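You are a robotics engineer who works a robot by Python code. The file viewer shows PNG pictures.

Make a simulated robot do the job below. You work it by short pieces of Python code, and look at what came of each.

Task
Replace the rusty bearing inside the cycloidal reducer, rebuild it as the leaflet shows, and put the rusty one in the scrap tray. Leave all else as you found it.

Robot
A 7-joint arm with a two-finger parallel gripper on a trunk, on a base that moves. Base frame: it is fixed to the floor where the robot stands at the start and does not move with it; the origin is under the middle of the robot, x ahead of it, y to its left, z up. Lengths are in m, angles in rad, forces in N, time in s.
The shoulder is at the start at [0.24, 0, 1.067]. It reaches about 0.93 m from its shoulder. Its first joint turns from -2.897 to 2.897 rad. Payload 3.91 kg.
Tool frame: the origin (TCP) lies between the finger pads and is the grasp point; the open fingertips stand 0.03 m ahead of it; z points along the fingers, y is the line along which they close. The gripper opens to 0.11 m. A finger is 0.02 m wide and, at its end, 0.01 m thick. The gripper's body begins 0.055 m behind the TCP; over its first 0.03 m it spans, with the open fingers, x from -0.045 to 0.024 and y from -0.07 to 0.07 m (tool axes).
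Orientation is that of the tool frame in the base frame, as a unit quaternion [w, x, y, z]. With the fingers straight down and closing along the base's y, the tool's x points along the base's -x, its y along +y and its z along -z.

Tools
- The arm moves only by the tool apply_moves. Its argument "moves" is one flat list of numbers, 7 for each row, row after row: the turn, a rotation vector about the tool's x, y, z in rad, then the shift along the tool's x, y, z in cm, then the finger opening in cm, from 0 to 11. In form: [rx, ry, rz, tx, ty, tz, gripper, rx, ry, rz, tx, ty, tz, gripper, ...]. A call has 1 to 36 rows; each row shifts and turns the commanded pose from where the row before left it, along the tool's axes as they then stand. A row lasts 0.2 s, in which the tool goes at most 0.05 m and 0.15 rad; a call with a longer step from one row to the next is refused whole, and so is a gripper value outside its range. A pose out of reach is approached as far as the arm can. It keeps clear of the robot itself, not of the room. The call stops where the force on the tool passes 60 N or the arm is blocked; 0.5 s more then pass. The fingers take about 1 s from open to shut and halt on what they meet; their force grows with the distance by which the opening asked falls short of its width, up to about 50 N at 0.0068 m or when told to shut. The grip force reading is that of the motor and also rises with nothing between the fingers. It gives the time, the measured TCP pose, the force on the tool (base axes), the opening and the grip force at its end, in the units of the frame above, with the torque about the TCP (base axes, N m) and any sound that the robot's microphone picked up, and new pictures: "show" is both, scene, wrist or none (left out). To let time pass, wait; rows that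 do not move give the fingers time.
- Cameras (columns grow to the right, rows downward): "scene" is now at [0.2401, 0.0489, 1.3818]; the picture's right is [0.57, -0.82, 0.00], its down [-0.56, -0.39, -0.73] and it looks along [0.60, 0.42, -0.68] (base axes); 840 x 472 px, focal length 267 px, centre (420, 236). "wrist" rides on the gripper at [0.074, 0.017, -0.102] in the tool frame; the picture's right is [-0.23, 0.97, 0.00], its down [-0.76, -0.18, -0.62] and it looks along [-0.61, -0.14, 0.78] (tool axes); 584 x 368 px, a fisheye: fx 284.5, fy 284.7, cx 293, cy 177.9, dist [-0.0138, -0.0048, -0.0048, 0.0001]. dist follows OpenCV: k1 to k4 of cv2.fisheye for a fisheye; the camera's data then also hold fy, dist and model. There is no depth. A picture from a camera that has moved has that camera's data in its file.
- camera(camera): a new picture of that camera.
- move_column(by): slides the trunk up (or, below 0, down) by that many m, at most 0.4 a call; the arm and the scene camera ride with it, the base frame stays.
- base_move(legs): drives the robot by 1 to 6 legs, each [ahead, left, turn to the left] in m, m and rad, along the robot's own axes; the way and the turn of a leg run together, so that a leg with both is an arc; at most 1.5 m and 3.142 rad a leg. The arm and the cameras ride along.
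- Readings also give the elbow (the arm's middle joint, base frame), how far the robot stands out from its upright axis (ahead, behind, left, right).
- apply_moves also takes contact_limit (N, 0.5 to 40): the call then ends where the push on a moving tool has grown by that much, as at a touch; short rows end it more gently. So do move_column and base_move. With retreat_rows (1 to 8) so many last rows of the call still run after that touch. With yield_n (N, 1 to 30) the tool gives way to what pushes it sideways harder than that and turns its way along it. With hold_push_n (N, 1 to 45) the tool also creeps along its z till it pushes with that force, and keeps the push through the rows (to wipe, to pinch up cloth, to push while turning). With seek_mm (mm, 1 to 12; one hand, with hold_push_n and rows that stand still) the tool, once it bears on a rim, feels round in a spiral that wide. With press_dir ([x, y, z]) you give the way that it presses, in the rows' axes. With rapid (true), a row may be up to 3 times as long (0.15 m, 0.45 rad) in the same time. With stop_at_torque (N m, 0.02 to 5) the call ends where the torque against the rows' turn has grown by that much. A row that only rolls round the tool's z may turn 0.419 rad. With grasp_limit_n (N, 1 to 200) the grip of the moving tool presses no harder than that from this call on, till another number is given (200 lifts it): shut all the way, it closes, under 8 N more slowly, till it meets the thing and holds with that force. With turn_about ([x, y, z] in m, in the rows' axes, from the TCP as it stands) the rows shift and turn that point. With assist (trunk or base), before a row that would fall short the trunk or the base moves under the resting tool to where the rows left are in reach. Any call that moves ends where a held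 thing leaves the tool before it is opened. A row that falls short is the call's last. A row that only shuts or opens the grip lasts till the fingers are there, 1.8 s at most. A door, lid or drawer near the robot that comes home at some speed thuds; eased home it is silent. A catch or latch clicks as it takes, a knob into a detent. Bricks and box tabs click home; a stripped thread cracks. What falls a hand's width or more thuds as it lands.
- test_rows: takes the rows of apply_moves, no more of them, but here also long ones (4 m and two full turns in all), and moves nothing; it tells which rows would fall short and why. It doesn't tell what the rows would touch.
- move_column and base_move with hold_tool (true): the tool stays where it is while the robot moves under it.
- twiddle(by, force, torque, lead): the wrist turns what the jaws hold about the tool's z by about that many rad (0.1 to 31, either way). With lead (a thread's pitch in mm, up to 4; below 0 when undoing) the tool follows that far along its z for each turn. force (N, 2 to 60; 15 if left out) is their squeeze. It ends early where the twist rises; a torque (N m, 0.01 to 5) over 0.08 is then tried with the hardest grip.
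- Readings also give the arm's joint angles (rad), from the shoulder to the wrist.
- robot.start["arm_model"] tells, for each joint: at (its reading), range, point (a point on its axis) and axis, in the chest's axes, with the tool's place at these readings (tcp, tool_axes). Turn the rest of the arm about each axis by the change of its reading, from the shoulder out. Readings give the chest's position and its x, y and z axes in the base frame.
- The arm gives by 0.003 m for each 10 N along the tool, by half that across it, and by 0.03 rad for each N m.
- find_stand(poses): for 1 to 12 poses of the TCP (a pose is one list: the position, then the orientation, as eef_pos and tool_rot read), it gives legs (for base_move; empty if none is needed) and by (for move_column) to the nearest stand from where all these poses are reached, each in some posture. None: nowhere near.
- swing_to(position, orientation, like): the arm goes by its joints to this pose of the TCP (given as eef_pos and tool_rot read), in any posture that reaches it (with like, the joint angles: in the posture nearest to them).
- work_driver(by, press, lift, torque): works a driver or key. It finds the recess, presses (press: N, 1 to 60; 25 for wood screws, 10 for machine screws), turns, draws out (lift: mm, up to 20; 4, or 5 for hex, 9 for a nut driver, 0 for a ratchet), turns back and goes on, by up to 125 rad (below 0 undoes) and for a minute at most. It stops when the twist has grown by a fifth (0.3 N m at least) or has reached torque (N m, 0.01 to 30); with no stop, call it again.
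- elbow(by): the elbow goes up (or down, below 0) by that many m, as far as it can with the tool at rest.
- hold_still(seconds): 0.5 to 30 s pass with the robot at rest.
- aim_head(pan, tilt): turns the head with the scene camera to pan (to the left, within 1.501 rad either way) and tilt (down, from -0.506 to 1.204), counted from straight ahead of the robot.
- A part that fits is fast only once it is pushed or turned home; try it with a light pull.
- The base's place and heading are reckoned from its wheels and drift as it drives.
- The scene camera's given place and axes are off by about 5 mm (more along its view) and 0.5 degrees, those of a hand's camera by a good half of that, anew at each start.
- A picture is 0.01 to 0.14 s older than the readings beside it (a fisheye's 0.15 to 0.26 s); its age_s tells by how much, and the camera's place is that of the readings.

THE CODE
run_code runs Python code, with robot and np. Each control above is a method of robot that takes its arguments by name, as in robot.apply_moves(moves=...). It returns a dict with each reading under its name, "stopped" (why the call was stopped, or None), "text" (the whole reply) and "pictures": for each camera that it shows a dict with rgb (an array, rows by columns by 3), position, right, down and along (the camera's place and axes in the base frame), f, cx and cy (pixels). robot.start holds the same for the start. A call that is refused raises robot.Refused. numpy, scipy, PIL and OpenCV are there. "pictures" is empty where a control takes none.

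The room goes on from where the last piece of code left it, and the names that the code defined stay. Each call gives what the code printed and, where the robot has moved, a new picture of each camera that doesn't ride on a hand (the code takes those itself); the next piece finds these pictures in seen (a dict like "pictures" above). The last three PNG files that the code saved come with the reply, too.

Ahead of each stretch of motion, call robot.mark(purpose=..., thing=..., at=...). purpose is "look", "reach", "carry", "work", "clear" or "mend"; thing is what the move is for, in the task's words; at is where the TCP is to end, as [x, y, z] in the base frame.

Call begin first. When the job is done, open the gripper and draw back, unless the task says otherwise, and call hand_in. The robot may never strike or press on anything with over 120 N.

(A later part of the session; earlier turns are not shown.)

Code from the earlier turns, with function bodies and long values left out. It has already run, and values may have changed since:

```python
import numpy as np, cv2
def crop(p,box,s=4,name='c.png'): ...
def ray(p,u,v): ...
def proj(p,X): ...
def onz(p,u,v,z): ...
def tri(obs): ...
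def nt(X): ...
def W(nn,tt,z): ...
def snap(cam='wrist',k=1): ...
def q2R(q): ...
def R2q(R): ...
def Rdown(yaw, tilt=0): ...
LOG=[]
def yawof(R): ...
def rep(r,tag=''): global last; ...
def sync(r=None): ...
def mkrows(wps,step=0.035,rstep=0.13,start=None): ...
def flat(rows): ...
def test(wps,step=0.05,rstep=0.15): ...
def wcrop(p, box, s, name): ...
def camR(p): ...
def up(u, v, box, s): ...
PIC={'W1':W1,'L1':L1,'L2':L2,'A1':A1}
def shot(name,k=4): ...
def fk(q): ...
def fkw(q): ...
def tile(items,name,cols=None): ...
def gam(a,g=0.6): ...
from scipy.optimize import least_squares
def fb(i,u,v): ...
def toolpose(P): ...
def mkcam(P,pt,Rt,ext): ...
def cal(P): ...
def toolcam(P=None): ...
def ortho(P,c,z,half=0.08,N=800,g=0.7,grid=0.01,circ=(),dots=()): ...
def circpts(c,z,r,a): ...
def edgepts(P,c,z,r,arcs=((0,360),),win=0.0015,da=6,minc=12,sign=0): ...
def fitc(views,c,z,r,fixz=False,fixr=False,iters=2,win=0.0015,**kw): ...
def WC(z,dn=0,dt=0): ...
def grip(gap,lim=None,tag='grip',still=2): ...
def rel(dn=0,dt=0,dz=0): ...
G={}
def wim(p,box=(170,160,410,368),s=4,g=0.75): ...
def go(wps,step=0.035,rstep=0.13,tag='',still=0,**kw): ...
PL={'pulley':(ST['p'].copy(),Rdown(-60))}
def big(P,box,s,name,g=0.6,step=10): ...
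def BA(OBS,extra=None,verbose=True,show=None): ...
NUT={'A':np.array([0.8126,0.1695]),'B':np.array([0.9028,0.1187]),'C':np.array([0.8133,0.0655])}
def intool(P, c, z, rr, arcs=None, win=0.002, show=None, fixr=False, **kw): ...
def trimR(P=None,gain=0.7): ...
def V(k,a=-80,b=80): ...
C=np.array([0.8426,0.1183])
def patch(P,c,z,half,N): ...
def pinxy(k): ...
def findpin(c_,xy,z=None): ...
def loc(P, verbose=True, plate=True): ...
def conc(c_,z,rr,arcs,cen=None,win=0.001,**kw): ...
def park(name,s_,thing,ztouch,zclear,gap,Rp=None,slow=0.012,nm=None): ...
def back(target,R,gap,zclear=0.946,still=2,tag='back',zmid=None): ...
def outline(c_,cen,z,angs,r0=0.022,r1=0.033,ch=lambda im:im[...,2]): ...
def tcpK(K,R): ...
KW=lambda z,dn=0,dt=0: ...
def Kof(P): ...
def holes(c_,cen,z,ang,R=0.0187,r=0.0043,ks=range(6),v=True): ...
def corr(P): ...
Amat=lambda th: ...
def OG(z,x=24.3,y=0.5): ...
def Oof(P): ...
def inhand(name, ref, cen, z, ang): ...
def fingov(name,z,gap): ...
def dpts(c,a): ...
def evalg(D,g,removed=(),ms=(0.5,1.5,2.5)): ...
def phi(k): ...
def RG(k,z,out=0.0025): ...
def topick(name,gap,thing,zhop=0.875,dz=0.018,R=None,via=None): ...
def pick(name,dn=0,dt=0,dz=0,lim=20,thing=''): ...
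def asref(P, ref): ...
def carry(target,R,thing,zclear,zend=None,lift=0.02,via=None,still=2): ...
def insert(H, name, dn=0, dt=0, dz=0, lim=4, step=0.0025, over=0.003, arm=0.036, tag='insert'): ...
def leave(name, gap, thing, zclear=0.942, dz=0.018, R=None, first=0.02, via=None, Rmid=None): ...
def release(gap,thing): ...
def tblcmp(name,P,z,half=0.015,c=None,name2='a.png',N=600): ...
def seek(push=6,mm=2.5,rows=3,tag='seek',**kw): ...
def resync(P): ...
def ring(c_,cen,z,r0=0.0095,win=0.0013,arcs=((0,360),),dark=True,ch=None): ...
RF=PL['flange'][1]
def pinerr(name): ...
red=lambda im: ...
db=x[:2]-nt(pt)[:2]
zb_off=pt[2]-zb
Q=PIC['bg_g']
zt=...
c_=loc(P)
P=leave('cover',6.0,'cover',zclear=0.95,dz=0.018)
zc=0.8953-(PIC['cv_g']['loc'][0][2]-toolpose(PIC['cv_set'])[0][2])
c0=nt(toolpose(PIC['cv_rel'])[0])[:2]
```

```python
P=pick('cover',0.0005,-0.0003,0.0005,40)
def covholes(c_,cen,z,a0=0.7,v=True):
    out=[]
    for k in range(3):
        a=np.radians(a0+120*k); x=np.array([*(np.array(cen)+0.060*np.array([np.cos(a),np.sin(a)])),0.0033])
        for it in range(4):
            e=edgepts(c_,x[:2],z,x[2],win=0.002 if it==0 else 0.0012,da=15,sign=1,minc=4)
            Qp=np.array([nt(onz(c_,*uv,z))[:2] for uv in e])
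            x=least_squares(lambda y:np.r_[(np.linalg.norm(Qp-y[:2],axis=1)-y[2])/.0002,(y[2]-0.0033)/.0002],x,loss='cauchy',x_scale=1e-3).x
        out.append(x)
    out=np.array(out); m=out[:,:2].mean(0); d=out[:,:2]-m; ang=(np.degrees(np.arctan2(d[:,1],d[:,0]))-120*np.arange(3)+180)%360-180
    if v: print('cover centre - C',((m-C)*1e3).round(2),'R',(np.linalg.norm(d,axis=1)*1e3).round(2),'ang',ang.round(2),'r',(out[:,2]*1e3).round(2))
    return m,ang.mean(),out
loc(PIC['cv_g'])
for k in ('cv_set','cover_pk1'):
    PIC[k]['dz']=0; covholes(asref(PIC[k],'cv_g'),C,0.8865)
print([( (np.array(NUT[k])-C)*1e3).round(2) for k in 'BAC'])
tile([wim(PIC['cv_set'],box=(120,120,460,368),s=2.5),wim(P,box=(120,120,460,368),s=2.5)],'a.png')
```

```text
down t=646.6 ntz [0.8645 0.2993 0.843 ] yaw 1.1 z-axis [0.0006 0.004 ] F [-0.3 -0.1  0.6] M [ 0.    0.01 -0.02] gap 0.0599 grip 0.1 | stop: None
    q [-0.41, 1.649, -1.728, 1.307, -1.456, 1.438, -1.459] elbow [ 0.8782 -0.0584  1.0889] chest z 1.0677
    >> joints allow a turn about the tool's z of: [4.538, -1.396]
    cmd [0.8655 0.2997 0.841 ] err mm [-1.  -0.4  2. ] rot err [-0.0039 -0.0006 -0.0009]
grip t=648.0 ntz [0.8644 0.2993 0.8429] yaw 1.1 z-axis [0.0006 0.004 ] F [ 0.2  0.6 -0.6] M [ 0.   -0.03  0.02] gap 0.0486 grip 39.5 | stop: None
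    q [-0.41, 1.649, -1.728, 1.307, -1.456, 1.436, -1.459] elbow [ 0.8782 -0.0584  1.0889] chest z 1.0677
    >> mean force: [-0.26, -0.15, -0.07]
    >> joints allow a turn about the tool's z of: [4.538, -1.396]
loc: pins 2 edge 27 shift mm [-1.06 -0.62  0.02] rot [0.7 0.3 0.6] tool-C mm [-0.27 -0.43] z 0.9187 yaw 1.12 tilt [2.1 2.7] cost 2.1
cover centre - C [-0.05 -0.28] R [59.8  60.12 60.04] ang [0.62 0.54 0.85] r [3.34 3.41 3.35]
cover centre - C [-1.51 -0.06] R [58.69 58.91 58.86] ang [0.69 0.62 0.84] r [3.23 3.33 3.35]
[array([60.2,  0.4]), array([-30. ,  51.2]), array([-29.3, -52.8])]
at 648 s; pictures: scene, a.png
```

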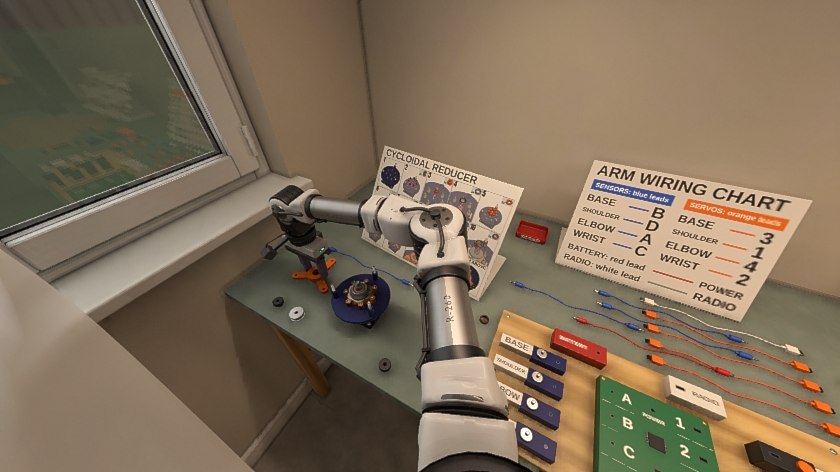

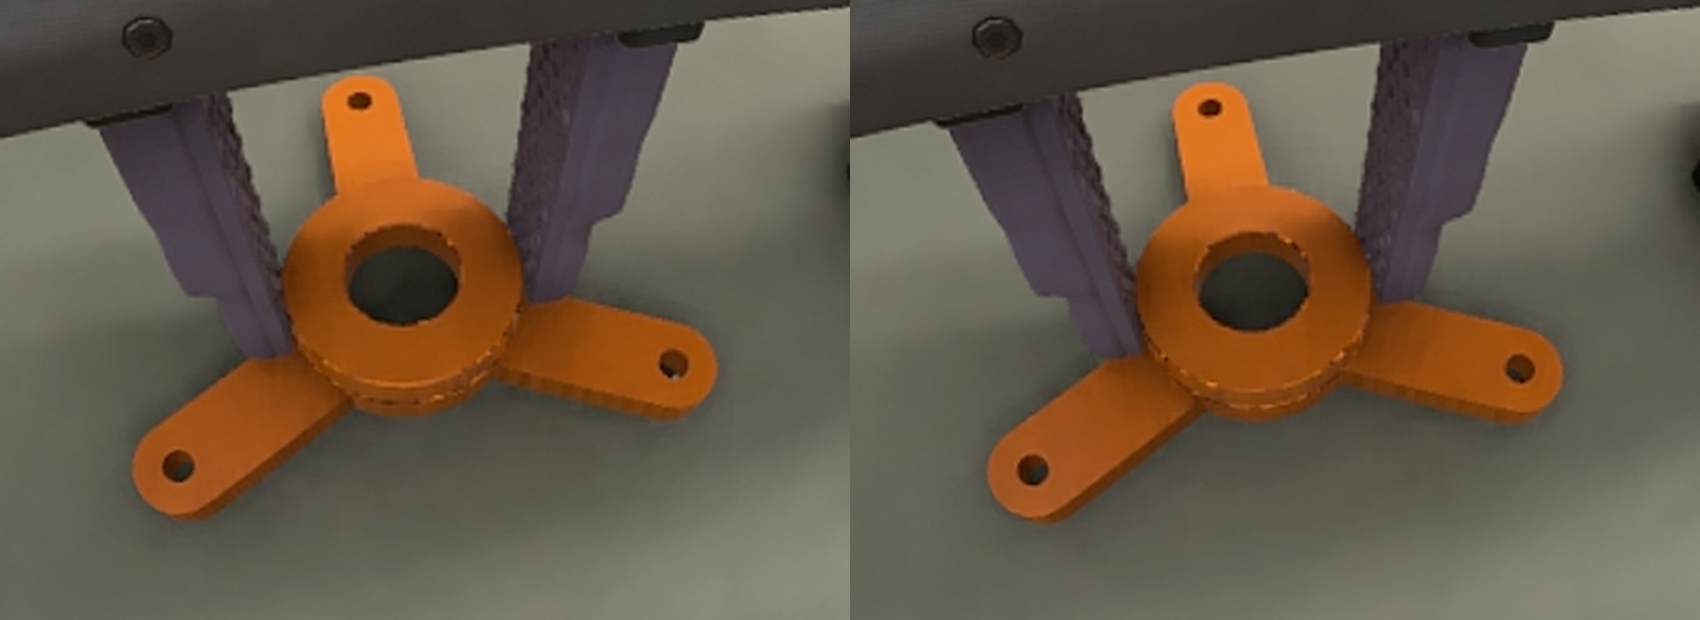

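```python
P['dz']=0.0026; m,ang,_=covholes(asref(P,'cv_g'),C,0.8865)
gp,gR=PIC['cv_g']['loc']; dcv=m-nt(gp)[:2]; zoff=gp[2]+0.0026-0.8865; print('cover - tool',dcv*1e3,'TCP above arm top',zoff)
SC=np.mean([NUT[k] for k in 'ABC'],0); print('stud centre',(SC-C)*1e3)
# arm bottom is 8.5 mm under its top; stud tops 0.901, shaft top 0.907
tc=SC-dcv
r=carry(W(tc[0],tc[1],0.9045+0.0085+zoff),RF,'cover',0.968,zend=0.9213)
H=shot('cover_h',8); c_=loc(H); m,ang,_=covholes(c_,nt(H['loc'][0])[:2]+dcv,H['loc'][0][2]-zoff)
wim(H,box=(120,120,460,368),s=4).save('a.png')
```

```text
cover centre - C [-0.12 -0.26] R [59.83 60.05 60.01] ang [0.69 0.62 0.84] r [3.29 3.38 3.41]
cover - tool [0.1471 0.1712] TCP above arm top 0.03476002843844661
stud centre [ 0.3 -0.4]
carry t=651.1 ntz [0.8398 0.1166 0.9488] yaw 1.1 z-axis [0.0006 0.004 ] F [-0.3  0.9 -0.3] M [0.02 0.   0.  ] gap 0.0486 grip 39.2 | stop: None
    q [0.112, 1.827, -1.511, 1.97, -1.314, 1.524, -1.302] elbow [ 0.911  -0.2395  1.1625] chest z 1.0677
    >> mean force: [0.12, 0.28, -0.96]
    >> joints allow a turn about the tool's z of: [4.363, -1.745]
    cmd [0.8428 0.1177 0.9478] err mm [-2.9 -1.2  1. ] rot err [-0.0039 -0.0006 -0.0009]
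loc: pins 2 edge 13 shift mm [ 0.65  0.33 -0.02] rot [ 0.5 -0.1  0.5] tool-C mm [-1.25 -1.9 ] z 0.9496 yaw 1.07 tilt [1.8 3.8] cost 1.8
cover centre - C [-1.1  -1.69] R [59.8  60.06 60.01] ang [0.65 0.55 0.81] r [3.29 3.38 3.39]
at 651 s; pictures: scene, a.png
```

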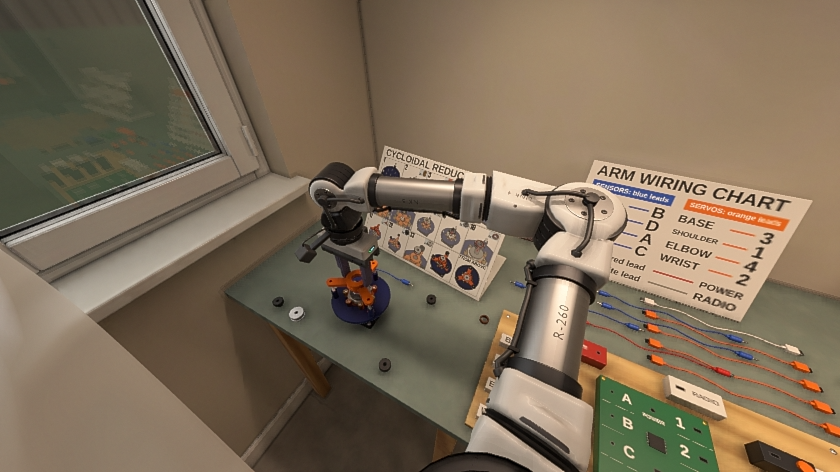

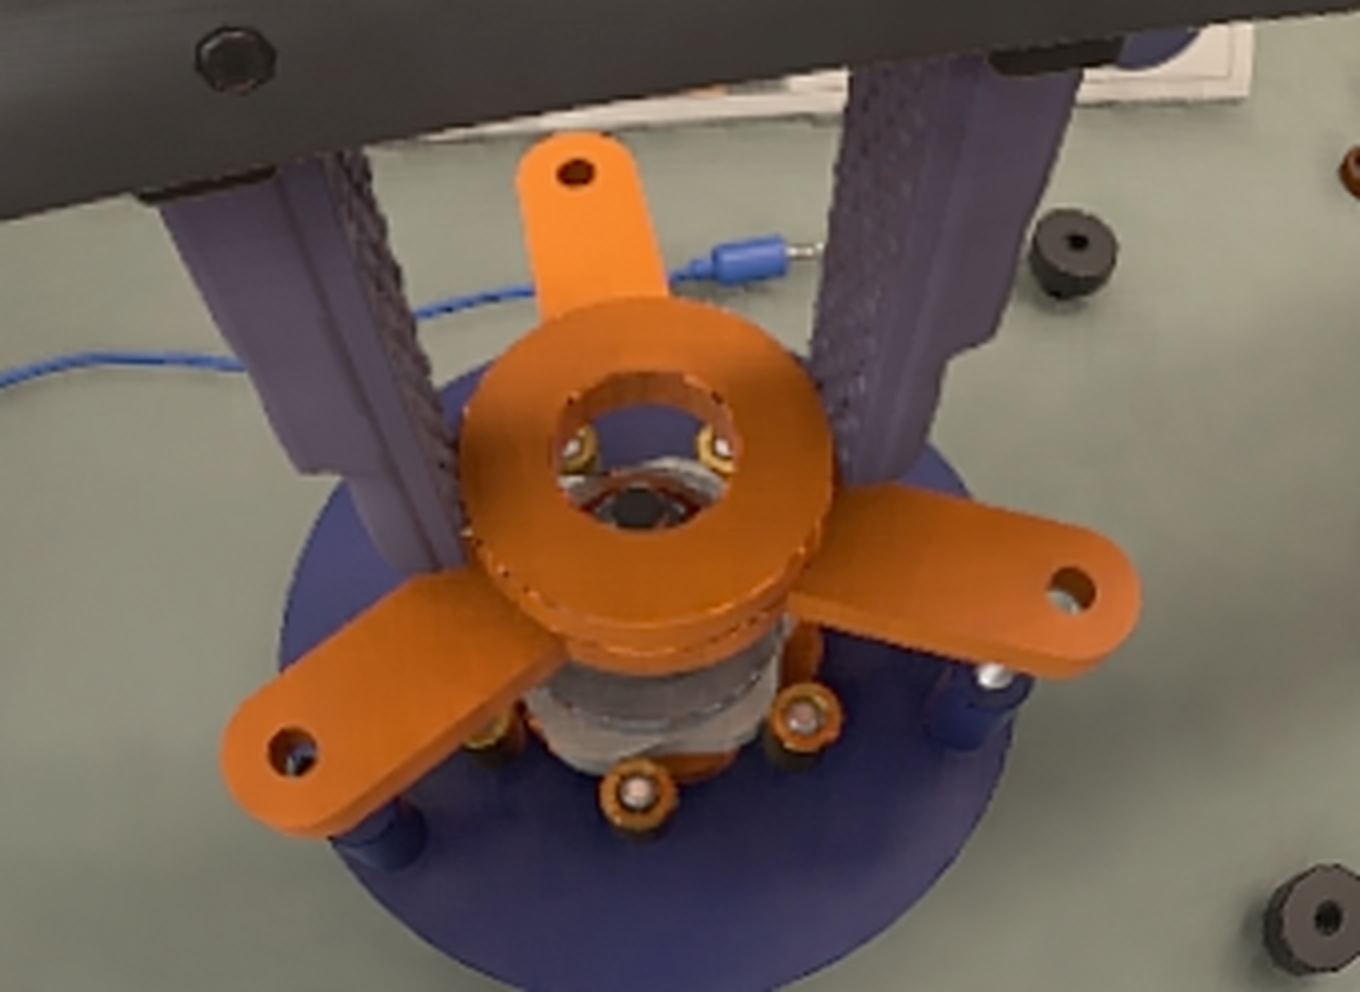

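```python
r=go([(rel(0.0010,0.0011,-0.001),None),(rel(0.0010,0.0011,-0.003),None,None,0.002)],tag='lower',contact_limit=3,still=2)
H=shot('cover_h2',8); c_=loc(H); m,ang,_=covholes(c_,nt(H['loc'][0])[:2]+dcv,H['loc'][0][2]-zoff)
tile([ortho(c_,C,0.870,0.08,800,grid=0.01,circ=[(*pinxy(i),0.0058) for i in range(7)]),wim(H,box=(120,120,460,368),s=3)],'a.png')
```

```text
lower t=652.1 ntz [0.8431 0.1196 0.9474] yaw 1.1 z-axis [0.0006 0.004 ] F [ 0.7  0.3 -0.6] M [-0.03 -0.   -0.03] gap 0.0486 grip 38.7 | stop: None
    q [0.106, 1.824, -1.517, 1.963, -1.319, 1.52, -1.304] elbow [ 0.9135 -0.2369  1.1576] chest z 1.0676
    >> mean force: [0.46, -0.13, -0.84]
    >> joints allow a turn about the tool's z of: [4.363, -1.745]
    cmd [0.8438 0.1188 0.9448] err mm [-0.7  0.8  2.6] rot err [-0.0039 -0.0006 -0.0009]
loc: pins 3 edge 15 shift mm [-0.28 -0.91 -0.3 ] rot [0.3 0.3 0.6] tool-C mm [-0.02 -0.23] z 0.9470 yaw 1.12 tilt [1.6 3.4] cost 2.3
cover centre - C [ 0.09 -0.03] R [59.8  60.06 60.  ] ang [0.71 0.62 0.88] r [3.3  3.41 3.39]
at 652 s; pictures: scene
```

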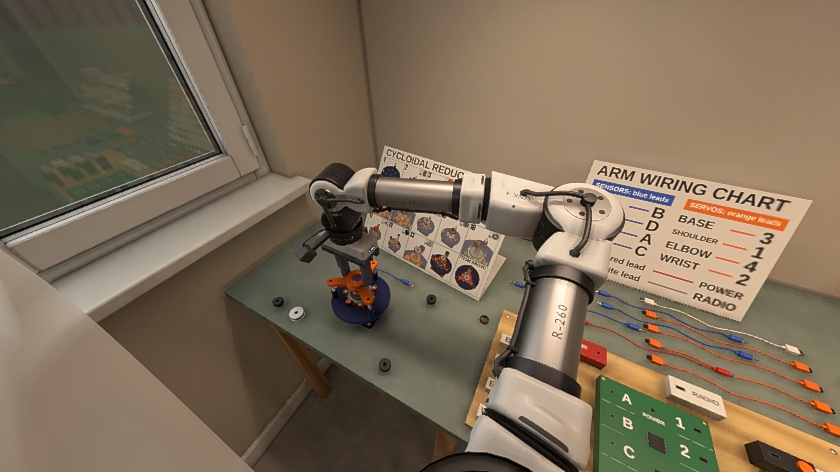

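```python
r=go([(rel(-0.0002,-0.0003,-0.008),None,None,0.0016),(rel(-0.0002,-0.0003,-0.026),None,None,0.0025)],tag='insert',contact_limit=3.5)
P=shot('cover_in',8); c_=loc(P); print('above seat mm',(P['loc'][0][2]-gp[2]-0.0026)*1e3)
tile([wim(PIC['cv_g'],box=(120,120,460,368),s=2.5),wim(P,box=(120,120,460,368),s=2.5)],'c.png')
```

```text
insert t=655.2 ntz [0.8432 0.1189 0.9287] yaw 1.1 z-axis [0.0009 0.0059] F [-0.5 -0.6  0.8] M [0.02 0.02 0.04] gap 0.0486 grip 38.8 | stop: stopped in row 13: the force on the tool changed by as much as was asked; the commanded pose now lies on the row's line, as far along as the tool got
    q [0.105, 1.803, -1.55, 1.972, -1.351, 1.497, -1.299] elbow [ 0.9149 -0.236   1.1498] chest z 1.0676
    >> joints allow a turn about the tool's z of: [4.363, -1.745]
    >> stopped in row 13: the force on the tool changed by as much as was asked; the commanded pose now lies on the row's line, as far along as the tool got
    cmd [0.8436 0.1185 0.9287] err mm [-0.4  0.3  0. ] rot err [-0.0059 -0.001  -0.0009]
loc: pins 2 edge 26 shift mm [ 0.29 -0.36 -0.18] rot [0.4 0.3 0.5] tool-C mm [ 1.03 -0.31] z 0.9287 yaw 1.04 tilt [2.1 4.7] cost 1.0
above seat mm 7.43456936363234
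at 655 s; pictures: scene, c.png
```

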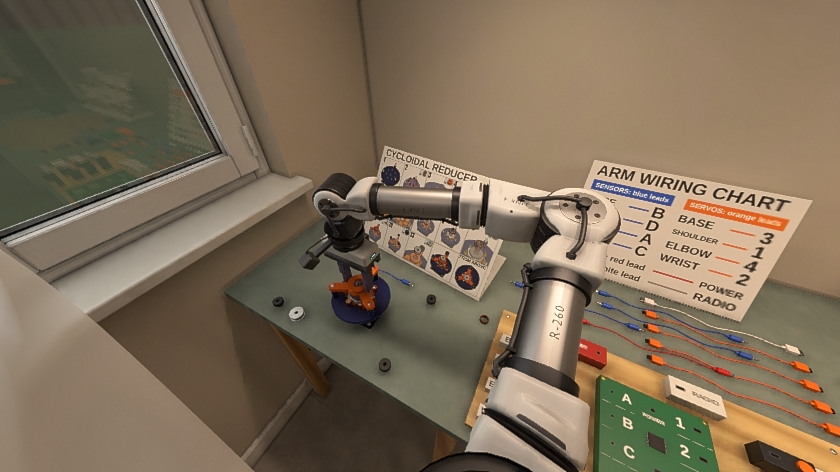

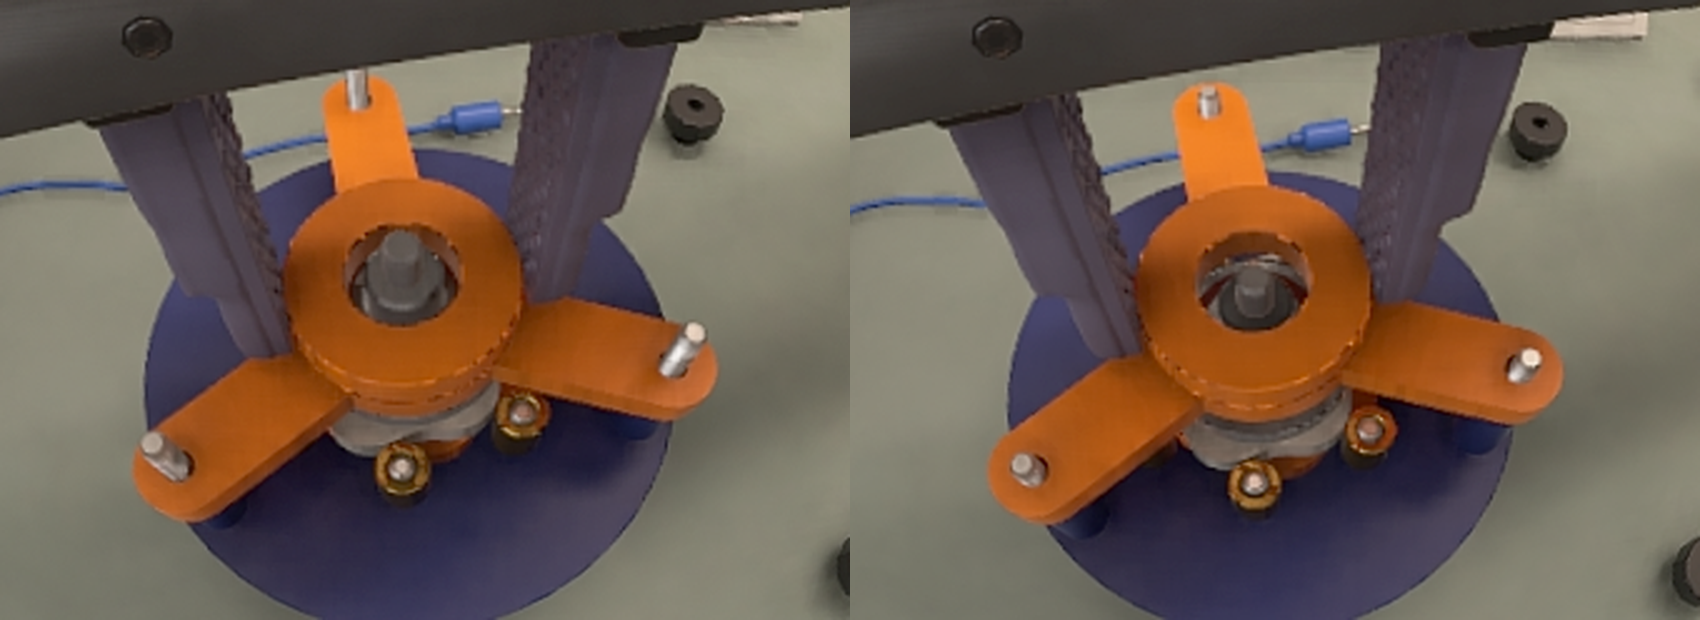

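```python
r=go([(rel(-0.0015,0.0002,0.0004),None),(rel(-0.0015,0.0002,-0.0105),None,None,0.0018)],tag='insert',contact_limit=4.5)
P=shot('cover_in2',8); c_=loc(P); hh=P['loc'][0][2]-gp[2]-0.0026; print('above seat mm',hh*1e3)
tile([wim(PIC['cv_g'],box=(120,120,460,368),s=2.5),wim(P,box=(120,120,460,368),s=2.5)],'a.png')
```

```text
insert t=657.4 ntz [0.8418 0.1196 0.9205] yaw 1.1 z-axis [0.0026 0.0037] F [ 0.5 -0.5  0.2] M [ 0.03 -0.09  0.02] gap 0.0486 grip 39.0 | stop: stopped in row 8: the force on the tool changed by as much as was asked; the commanded pose now lies on the row's line, as far along as the tool got
    q [0.099, 1.794, -1.566, 1.977, -1.367, 1.487, -1.292] elbow [ 0.9134 -0.2373  1.1481] chest z 1.0676
    >> joints allow a turn about the tool's z of: [4.363, -1.745]
    >> stopped in row 8: the force on the tool changed by as much as was asked; the commanded pose now lies on the row's line, as far along as the tool got
    cmd [0.8421 0.1187 0.9205] err mm [-0.2  0.9  0. ] rot err [-0.0036 -0.0026 -0.0009]
loc: pins 2 edge 30 shift mm [ 0.27 -0.76  0.13] rot [0.7 0.4 0.9] tool-C mm [-0.48  0.2 ] z 0.9211 yaw 1.13 tilt [3.1 3.6] cost 2.7
above seat mm -0.19934857505339054
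at 657 s; pictures: scene, a.png
```

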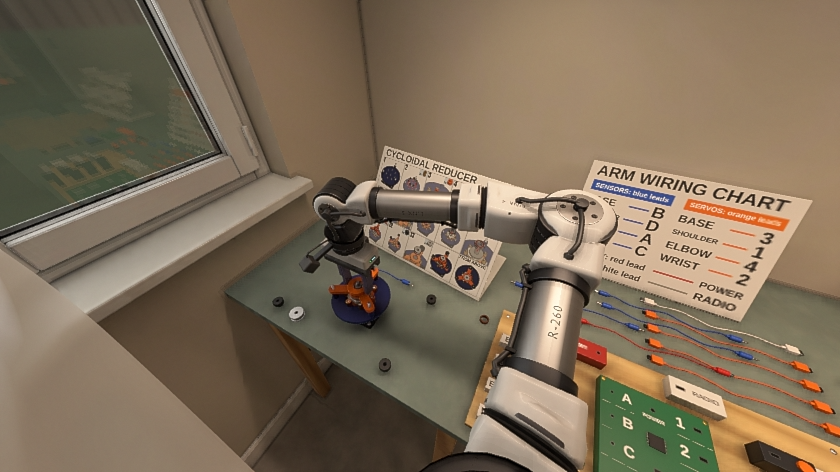

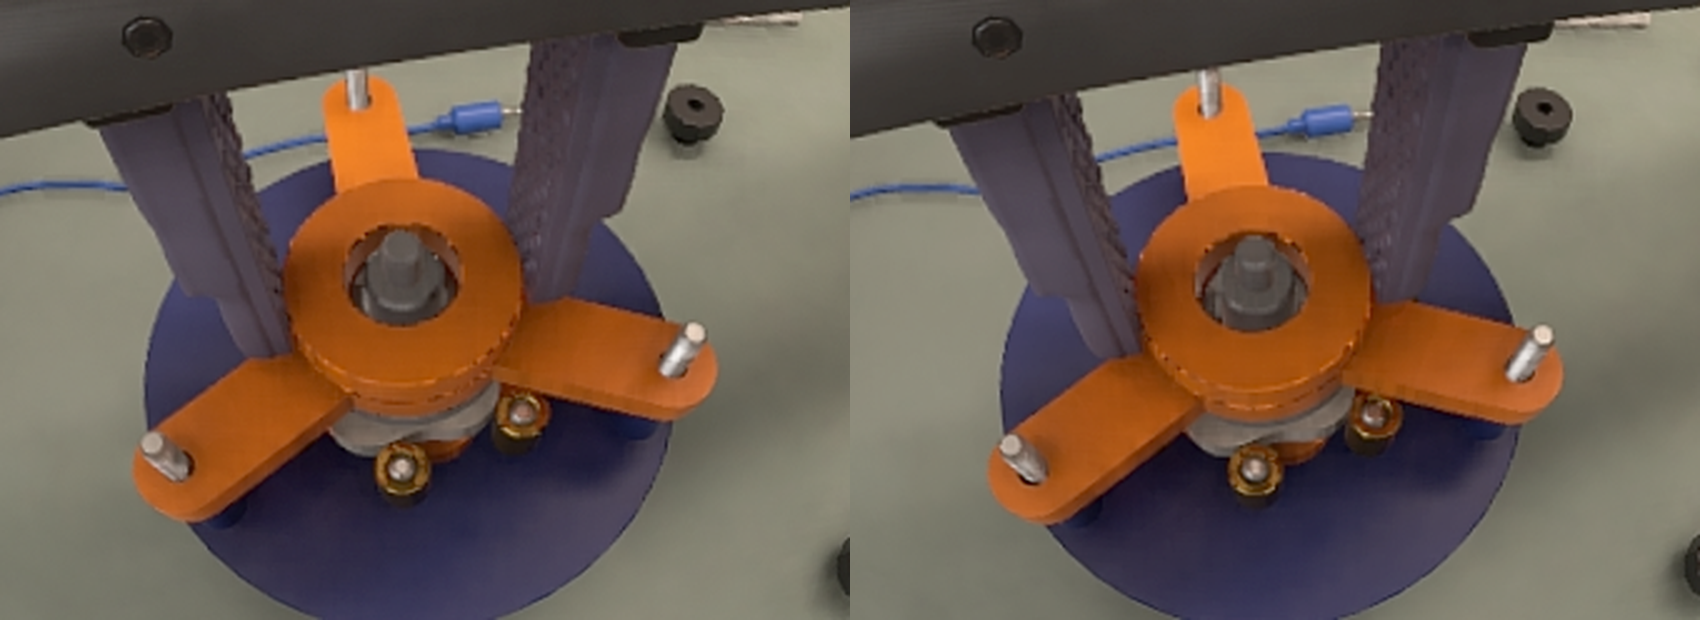

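```python
for i,(tag,r_) in enumerate(LOG[:75]):
    if i<14: continue
    p=nt(np.array(r_['eef_pos'])); extra=[ln for ln in r_['text'].split('\n') if not ln.startswith(('clock','eef_pos','tool_rot','ft_force','moment','finger_gap','grip_force','joint angles','elbow','trunk','robot x','stands out','chest','head pan','mean force'))]
    print(i,tag,'t=%.0f'%r_['clock'],p.round(4),'yaw %.0f'%yawof(q2R(r_['tool_rot'])),'gap',r_['finger_gap'],'q7',r_['joint angles'][6],'F',nt(np.array(r_['ft_force'])).round(1),'|',' ; '.join(e for e in extra if not e.startswith('joints allow'))[:230])
print({k:G[k] for k in ('nutA',)})
tile([wim(PIC[k],box=(200,170,380,330),s=3) for k in ('nA0','nA1','nA2','nA3','nA_set','nA_rel')],'a.png',3)
```

```text
14 tw t=63 [0.8129 0.1705 0.9267] yaw -60 gap 0.0391 q7 -0.176 F [-0.3  0.4  0.3] | fingers rolled: -6.283 ; strokes: 4
15 tw t=123 [0.8107 0.1705 0.9335] yaw 81 gap 0.0251 q7 -2.588 F [-0.4 -0.5 -0.2] | fingers rolled: -15.01 ; strokes: 6 ; stopped: it has come off its thread and is still held
16 carry t=125 [0.7468 0.3148 0.8513] yaw 81 gap 0.0251 q7 -2.564 F [ 0.5 -0.2  1. ] | 
17 touch t=127 [0.7481 0.3143 0.8398] yaw 81 gap 0.0251 q7 -2.562 F [-0.3 -0.4  0.1] | stopped in row 8: the force on the tool changed by as much as was asked; the commanded pose now lies on the row's line, as far along as the tool got
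18 open t=128 [0.7481 0.3143 0.8398] yaw 81 gap 0.036 q7 -2.562 F [ 0.2 -0.2  0. ] | 
19 toB t=133 [0.9026 0.1182 0.9465] yaw -60 gap 0.036 q7 -0.415 F [ 0.4 -0.6  0. ] | 
20 downB t=134 [0.9016 0.1182 0.9246] yaw -60 gap 0.036 q7 -0.408 F [-0.5 -0.   0.5] | 
21 tw t=207 [0.9024 0.1213 0.9272] yaw 70 gap 0.0391 q7 -2.649 F [-0.1  0.4 -1.2] | fingers rolled: -17.977 ; strokes: 7
22 tw t=224 [0.902  0.1206 0.9341] yaw 70 gap 0.0251 q7 -2.651 F [0.3 1.  0.4] | fingers rolled: -3.142 ; strokes: 2 ; stopped: it has come off its thread and is still held
23 carry t=227 [ 0.9395 -0.0204  0.847 ] yaw 10 gap 0.0251 q7 -1.789 F [ 0.9 -0.6  0.6] | 
24 touch t=229 [ 0.9413 -0.0208  0.8401] yaw 10 gap 0.0251 q7 -1.787 F [-0.2  0.1  1.1] | stopped in row 6: the force on the tool changed by as much as was asked; the commanded pose now lies on the row's line, as far along as the tool got
25 open t=229 [ 0.9415 -0.0211  0.84  ] yaw 10 gap 0.036 q7 -1.778 F [-0.   0.2  0. ] | 
26 toC t=233 [0.812  0.0642 0.9452] yaw -102 gap 0.036 q7 0.548 F [ 0.8 -0.4 -0.3] | 
27 downC t=234 [0.8124 0.0669 0.925 ] yaw -102 gap 0.036 q7 0.56 F [ 0.6 -0.2  0.2] | 
28 tw t=308 [0.8143 0.0667 0.9278] yaw 78 gap 0.0386 q7 -2.553 F [-0.5  0.2  0.6] | fingers rolled: -18.85 ; strokes: 7
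29 tw t=324 [0.8143 0.0675 0.9329] yaw 78 gap 0.0243 q7 -2.56 F [-0.  -0.7  0.2] | fingers rolled: -3.142 ; strokes: 2 ; stopped: it has come off its thread and is still held
30 carry t=327 [ 0.7481 -0.0099  0.8465] yaw 40 gap 0.0243 q7 -1.716 F [ 0.2  0.2 -0.9] | 
31 touch t=329 [ 0.7487 -0.0093  0.8377] yaw 40 gap 0.0243 q7 -1.716 F [-0.4  0.   0.4] | stopped in row 6: the force on the tool changed by as much as was asked; the commanded pose now lies on the row's line, as far along as the tool got
32 open t=330 [ 0.7483 -0.0095  0.8377] yaw 40 gap 0.0353 q7 -1.714 F [0.1 0.5 0.2] | 
33 toCover t=332 [0.8435 0.1183 0.9467] yaw 1 gap 0.0627 q7 -1.316 F [-0.3  0.1  0.4] | 
34 downCv t=334 [0.8435 0.1187 0.9186] yaw 1 gap 0.0604 q7 -1.297 F [-0.   0.6 -0.5] | 
35 grip t=335 [0.8435 0.1187 0.9185] yaw 1 gap 0.0489 q7 -1.297 F [-0.6 -0.2  0.8] | 
36 pull t=337 [0.8421 0.1187 0.926 ] yaw 1 gap 0.0489 q7 -1.299 F [-0.2 -0.4 -1.1] | 
37 carry t=340 [0.8648 0.3002 0.8528] yaw 1 gap 0.0489 q7 -1.461 F [ 0.3  0.1 -0.2] | 
38 touch t=342 [0.8645 0.3002 0.8405] yaw 1 gap 0.0489 q7 -1.459 F [-0.9  0.1  0.5] | stopped in row 10: the force on the tool changed by as much as was asked; the commanded pose now lies on the row's line, as far along as the tool got
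39 open t=343 [0.8645 0.3002 0.8405] yaw 1 gap 0.0598 q7 -1.459 F [-0.1 -0.5  0.5] | 
40 toBrg t=346 [0.8434 0.1192 0.9438] yaw 1 gap 0.0495 q7 -1.309 F [-0.1  0.9  0. ] | 
41 downBg t=348 [0.8425 0.1188 0.907 ] yaw 1 gap 0.0447 q7 -1.29 F [-0.3 -0.4  0.1] | 
42 grip t=350 [0.8428 0.1188 0.907 ] yaw 1 gap 0.0339 q7 -1.295 F [-0.   0.2 -1. ] | 
43 pull t=351 [0.8416 0.1175 0.9141] yaw 1 gap 0.0339 q7 -1.299 F [ 0.2  0.3 -0.5] | 
44 carry t=355 [ 0.9405 -0.0993  0.8433] yaw 1 gap 0.0339 q7 -1.74 F [ 0.   0.  -0.5] | 
45 touch t=357 [ 0.9404 -0.0992  0.8315] yaw 1 gap 0.0339 q7 -1.738 F [ 0.4 -0.1  0.5] | stopped in row 8: the force on the tool changed by as much as was asked; the commanded pose now lies on the row's line, as far along as the tool got
46 open t=358 [ 0.9404 -0.0992  0.8315] yaw 1 gap 0.0448 q7 -1.738 F [-0.4  0.5  0. ] | 
47 back t=360 [0.8439 0.1181 0.9472] yaw 1 gap 0.0324 q7 -1.312 F [-0.1 -0.2 -0.1] | 
48 downOf t=362 [0.8441 0.1179 0.9079] yaw 1 gap 0.0285 q7 -1.297 F [ 0.1 -0.1  0.7] | 
49 grip t=364 [0.8442 0.1179 0.9078] yaw 1 gap 0.0149 q7 -1.297 F [-0.2 -0.9  0. ] | 
50 pull t=365 [0.8438 0.1169 0.9293] yaw 1 gap 0.0149 q7 -1.304 F [-0.1 -0.5 -0.5] | 
51 carry t=368 [ 0.8454 -0.0383  0.8573] yaw 1 gap 0.0149 q7 -1.386 F [-0.   1.2 -0.1] | 
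52 touch t=370 [ 0.8455 -0.0363  0.8519] yaw 1 gap 0.0149 q7 -1.382 F [0.6 0.6 1. ] | stopped in row 5: the force on the tool changed by as much as was asked; the commanded pose now lies on the row's line, as far along as the tool got
53 open t=370 [ 0.8455 -0.0364  0.8519] yaw 1 gap 0.0283 q7 -1.382 F [0.3 0.2 0. ] | 
54 back t=373 [0.8436 0.1172 0.9403] yaw 1 gap 0.0749 q7 -1.312 F [-0.6 -0.6 -0.9] | 
55 preW t=376 [0.844  0.1034 0.915 ] yaw -89 gap 0.0618 q7 0.265 F [ 0.4 -0.5  0.2] | 
56 downW t=379 [0.8425 0.1058 0.8964] yaw -89 gap 0.0599 q7 0.29 F [-0.6  0.1  0.3] | stopped in row 11: the force on the tool changed by as much as was asked; the commanded pose now lies on the row's line, as far along as the tool got
57  t=380 [0.8425 0.1058 0.8964] yaw -89 gap 0.0598 q7 0.29 F [-0.5  0.8  0.7] | 
58 grip t=381 [0.8425 0.1058 0.8964] yaw -89 gap 0.0529 q7 0.29 F [-0.3  0.1  0.5] | 
59 pull t=383 [0.8433 0.1054 0.9072] yaw -89 gap 0.0529 q7 0.279 F [-0.5  0.6 -0.5] | 
60 carry t=386 [ 0.8644 -0.1506  0.8426] yaw -89 gap 0.0529 q7 -0.408 F [ 0.6 -0.1  0.3] | 
61 touch t=388 [ 0.8666 -0.149   0.8348] yaw -89 gap 0.0529 q7 -0.405 F [-0.5 -0.6  0.7] | stopped in row 6: the force on the tool changed by as much as was asked; the commanded pose now lies on the row's line, as far along as the tool got
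62 open t=389 [ 0.8666 -0.149   0.8348] yaw -89 gap 0.0619 q7 -0.405 F [ 0.2 -1.2  0.2] | 
63 back t=392 [0.8455 0.121  0.9299] yaw -89 gap 0.0318 q7 0.248 F [0.5 0.3 0.4] | 
64 downB2 t=395 [0.8434 0.1212 0.8912] yaw -89 gap 0.0257 q7 0.271 F [-0.2 -0.6 -0.3] | 
65 grip t=396 [0.8428 0.1196 0.8939] yaw -89 gap 0.0216 q7 0.271 F [-0.3 -0.   0. ] | 
66 pull t=397 [0.8425 0.1195 0.906 ] yaw -89 gap 0.0216 q7 0.267 F [0.3 0.2 0.1] | 
67 carry t=400 [0.9217 0.2286 0.838 ] yaw -89 gap 0.0216 q7 0.033 F [ 0.6 -0.3 -0.4] | 
68 touch t=402 [0.9213 0.2294 0.8312] yaw -89 gap 0.0216 q7 0.033 F [0.  0.4 0.8] | stopped in row 7: the force on the tool changed by as much as was asked; the commanded pose now lies on the row's line, as far along as the tool got
69 open t=402 [0.9213 0.2294 0.8311] yaw -89 gap 0.0303 q7 0.033 F [ 0.3 -0.2 -0.7] | 
70 back t=405 [0.8419 0.1186 0.9193] yaw -89 gap 0.0227 q7 0.26 F [-0.5 -0.5  0.1] | 
71 downC2 t=406 [0.8424 0.1195 0.893 ] yaw -89 gap 0.0227 q7 0.271 F [-0.2  0.3 -0.3] | 
72 grip t=408 [0.8424 0.1195 0.893 ] yaw -89 gap 0.0137 q7 0.271 F [-0.7  0.2  0.4] | 
73 pull t=410 [0.8423 0.1199 0.9047] yaw -89 gap 0.0137 q7 0.267 F [-0.4  0.5 -0.4] | 
74 carry t=413 [ 0.9    -0.067   0.8398] yaw -89 gap 0.0136 q7 -0.007 F [-1.7  0.1 -0.4] | 
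{'nutA': {'cmd': (array([0.7228, 0.4098, 0.925 ]), array([[-0.7397,  0.673 ,  0.    ],
       [ 0.673 ,  0.7397, -0.    ],
       [-0.    , -0.    , -1.    ]])), 'off': (array([0.7205, 0.4089, 0.9335]), np.float64(80.64756463372979))}}
at 657 s; pictures: a.png
```

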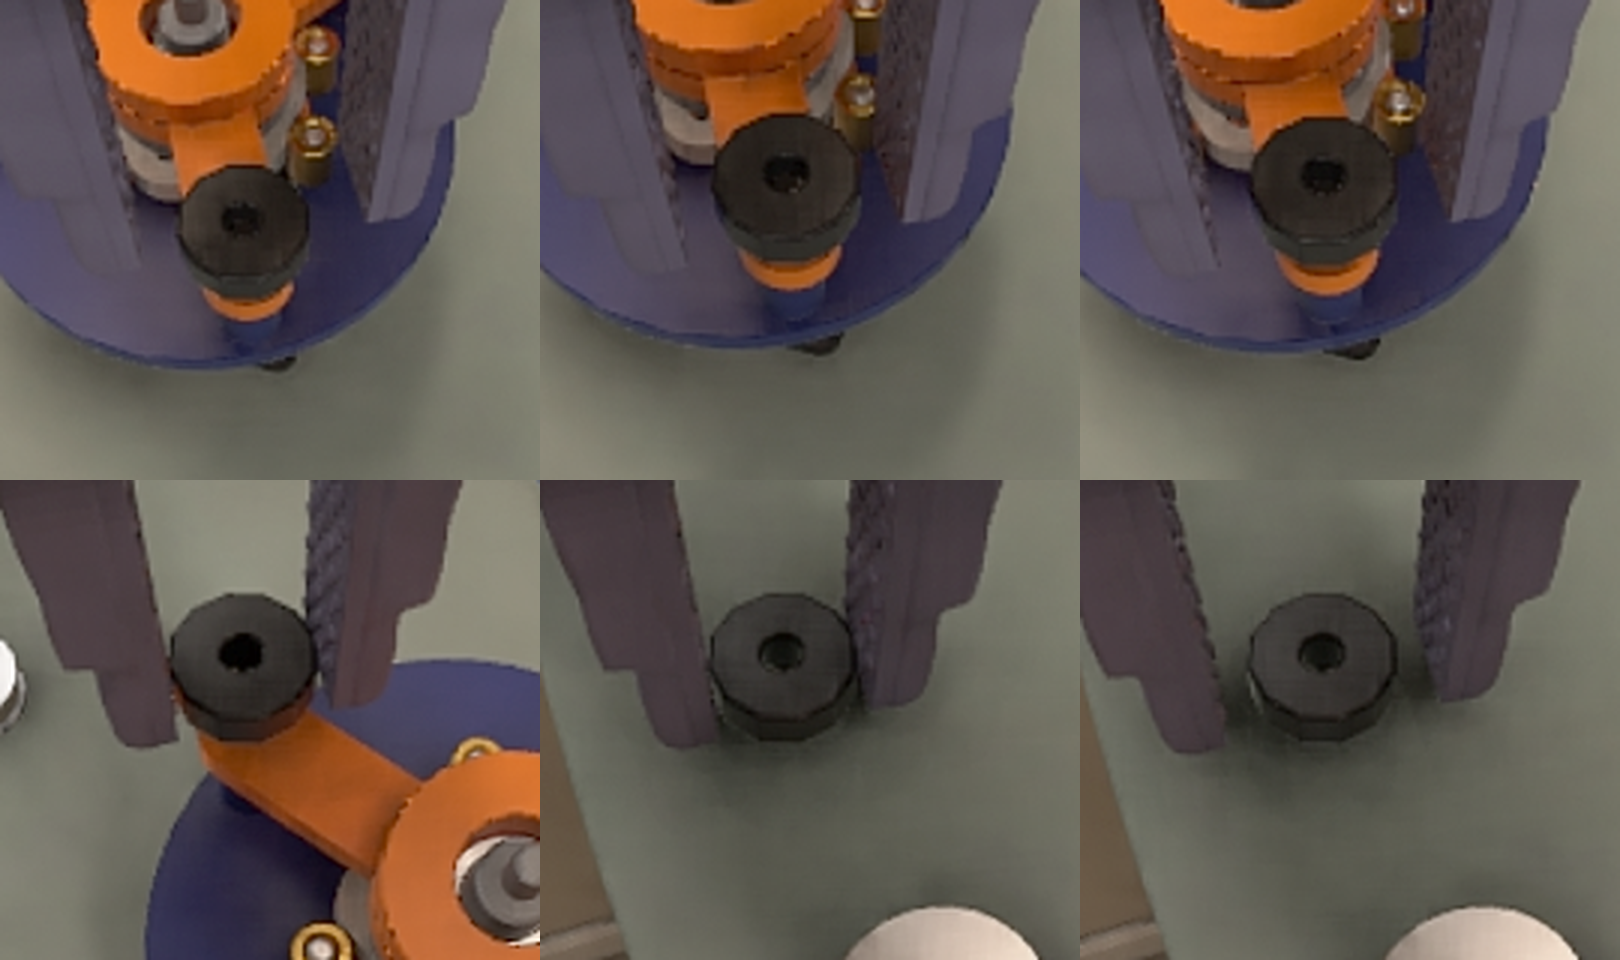

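```python
release(5.8,'cover'); P=shot('cover_done',6)
PL['nutC']=(W(0.7483,-0.0095,0.840),PL['nutC'][1])
P=leave('nutC',3.6,'thumb nut',zclear=0.95,dz=0.018)
def nutfit(c_,cen,z,yw,v=True):
    x=fitc([(c_,((yw-75,yw+75),))],cen,z,0.0131,fixz=True,fixr=True,win=0.0025,iters=3)
    return x[:2]
c0=(0.7483,-0.0095)
for zz in (0.816,0.8175,0.819):
    print(zz,[ (nutfit(cal(PIC[k]),c0,zz,40)*1e3).round(2) for k in ('nC_rel','nutC_pk0')])
tile([ortho(cal(PIC[k]),c0,0.8175,0.02,600,g=0.5,grid=0.004,dots=[nt(toolpose(PIC[k])[0])[:2]]) for k in ('nC_rel','nutC_pk0')],'a.png')
```

```text
open t=658.3 ntz [0.8411 0.121  0.9213] yaw 1.1 z-axis [0.0026 0.0037] F [ 1.  -0.8 -1.3] M [-0.01 -0.03 -0.02] gap 0.0577 grip 0.1 | stop: None
    q [0.098, 1.794, -1.566, 1.977, -1.367, 1.487, -1.29] elbow [ 0.916  -0.2353  1.1489] chest z 1.0677
    >> mean force: [0.52, -0.28, 0.12]
    >> joints allow a turn about the tool's z of: [4.363, -1.745]
to nutC t=661.3 ntz [ 0.7456 -0.0092  0.8587] yaw 39.9 z-axis [0.0032 0.0047] F [-0.1 -0.3  0.8] M [-0.   -0.01 -0.03] gap 0.0359 grip 0.1 | stop: None
    q [0.368, 1.679, -1.623, 2.506, -1.553, 1.449, -1.705] elbow [ 0.9076 -0.3317  1.1075] chest z 1.0677
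    >> mean force: [-0.43, 0.01, -0.15]
    >> joints allow a turn about the tool's z of: [4.712, -1.222]
    cmd [ 0.7483 -0.0095  0.858 ] err mm [-2.7  0.3  0.7] rot err [-0.0016 -0.0054  0.001 ]
circle [ 0.7484 -0.0098  0.816   0.0131] n [25] med err mm 0.15
circle [ 0.7486 -0.0104  0.816   0.0131] n [25] med err mm 0.15
0.816 [array([748.38,  -9.84]), array([748.57, -10.35])]
circle [ 0.7474 -0.0104  0.8175  0.0131] n [25] med err mm 0.15
circle [ 0.7477 -0.0108  0.8175  0.0131] n [25] med err mm 0.10
0.8175 [array([747.42, -10.37]), array([747.75, -10.8 ])]
circle [ 0.7465 -0.011   0.819   0.0131] n [25] med err mm 0.13
circle [ 0.7469 -0.0113  0.819   0.0131] n [25] med err mm 0.13
0.819 [array([746.47, -10.95]), array([746.94, -11.27])]
at 661 s; pictures: scene, a.png
```

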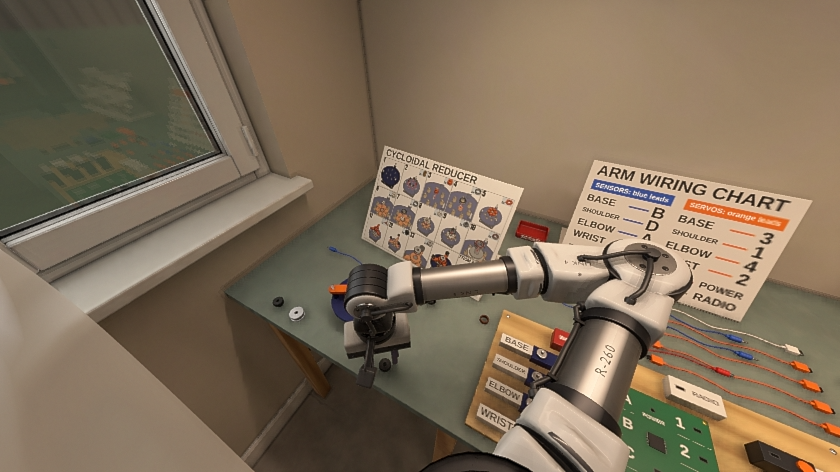

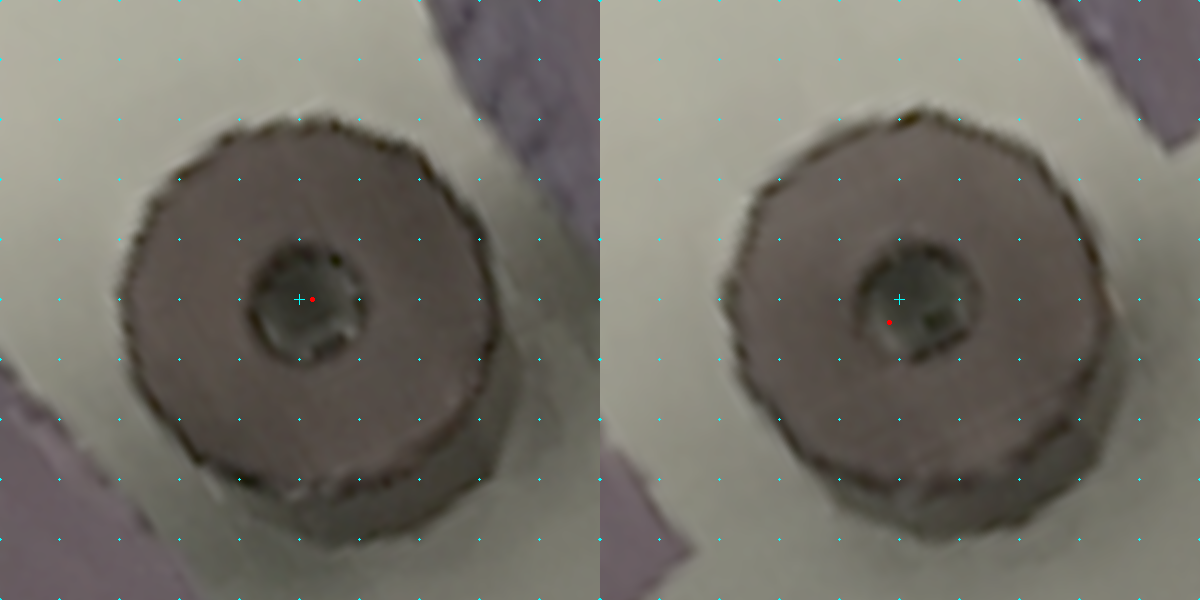

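```python
def nutfit(c_,cen,z,yw,v=True):
    x=fitc([(c_,((yw-70,yw+70),))],cen,z,0.0127,fixz=True,fixr=True,win=0.0025,iters=3)
    return x[:2]
def nut_grip(name,dn,dt):
    P=pick(name,dn,dt,0,20); pt,Rt=toolpose(P); m=nutfit(cal(P),nt(pt)[:2],0.817,yawof(Rt))
    off=Rt.T@(W(*m,0.817)-pt); print('nut top in tool mm',(off*1e3).round(2)); return P,off
def nut_hover(name,key,off,yaw):
    R=Rdown(yaw); tp=W(*STUD[key],0.9045+0.017)-R@off
    r=carry(tp,R,'thumb nut',0.962,zend=0.9035+off[2])
    H=shot(name+'_h',8); c_=loc(H); p,Rl=H['loc']; e=nt(p+Rl@(off+[0,0,0.017])); print('nut bottom - stud mm',((e[:2]-STUD[key])*1e3).round(2),'z %.4f'%e[2]); return H,e
STUD={k:C+np.array(v)/1e3 for k,v in dict(B=(60.1,0.4),A=(-30.3,51.3),C=(-29.4,-52.7)).items()}
c_=loc(PIC['bigbrg_h'])
tile([ortho(c_,STUD[k],0.901,0.008,400,grid=0.002) for k in 'AC']+[ortho(loc(PIC['flange_h']),STUD[k],0.901,0.008,400,grid=0.002) for k in 'AC'],'b.png')
P,off=nut_grip('nutC',0.0004,-0.0011)
if 0.0235<last['finger_gap']<0.026:
    H,e=nut_hover('nutC','C',off,70); wim(H).save('a.png')
```

```text
loc: pins 4 edge 34 shift mm [-0.04 -0.31 -0.18] rot [ 0.5 -0.5  0.4] tool-C mm [-1.67 -0.85] z 0.9320 yaw 1.05 tilt [1.7 3.9] cost 2.6
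loc: pins 5 edge 35 shift mm [ 0.13 -0.19 -0.14] rot [ 0.9 -0.6  0.7] tool-C mm [ 0.83 -1.68] z 0.9250 yaw 1.07 tilt [2.4 3.1] cost 5.2
loc: pins 5 edge 35 shift mm [ 0.13 -0.19 -0.14] rot [ 0.9 -0.6  0.7] tool-C mm [ 0.83 -1.68] z 0.9250 yaw 1.07 tilt [2.4 3.1] cost 5.2
down t=662.6 ntz [ 0.7479 -0.0096  0.8402] yaw 39.9 z-axis [0.0032 0.0047] F [ 0.  -0.3 -0.4] M [ 0.03 -0.01  0.  ] gap 0.0359 grip 0.1 | stop: None
    q [0.365, 1.662, -1.686, 2.506, -1.614, 1.428, -1.7] elbow [ 0.9091 -0.3298  1.0979] chest z 1.0676
    >> joints allow a turn about the tool's z of: [4.712, -1.222]
    cmd [ 0.7487 -0.0106  0.84  ] err mm [-0.8  1.   0.2] rot err [-0.0016 -0.0054  0.001 ]
grip t=664.1 ntz [ 0.7471 -0.0088  0.8394] yaw 39.9 z-axis [0.0032 0.0047] F [-0.2  0.3  0.5] M [ 0.02 -0.01  0.01] gap 0.0245 grip 19.1 | stop: None
    q [0.361, 1.662, -1.686, 2.506, -1.613, 1.428, -1.698] elbow [ 0.9108 -0.3294  1.099 ] chest z 1.0676
    >> mean force: [0.08, 0.08, 0.07]
    >> joints allow a turn about the tool's z of: [4.712, -1.222]
circle [ 0.7478 -0.009   0.817   0.0127] n [24] med err mm 0.07
nut top in tool mm [-0.55 -0.05 22.95]
carry t=667.2 ntz [0.813  0.0673 0.9449] yaw 69.7 z-axis [ 0.0018 -0.0036] F [ 1.1 -0.1  0.2] M [0.   0.01 0.02] gap 0.0245 grip 18.7 | stop: None
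    q [0.22, 1.712, -1.414, 2.162, -1.368, 1.625, -2.403] elbow [ 0.9157 -0.2769  1.124 ] chest z 1.0677
    >> mean force: [0.11, -0.13, -0.63]
    >> joints allow a turn about the tool's z of: [5.411, -0.524]
    cmd [0.813  0.0651 0.9444] err mm [-0.   2.2  0.5] rot err [0.0029 0.0028 0.0051]
loc: pins 0 edge 25 shift mm [-0.21 -0.25 -0.  ] rot [-0.1  0.1  0. ] tool-C mm [-30.05 -51.5 ] z 0.9450 yaw 69.72 tilt [ 2.5 -2.9] cost 0.3
nut bottom - stud mm [-0.31  1.59] z 0.9050
at 667 s; pictures: scene, b.png, a.png
```

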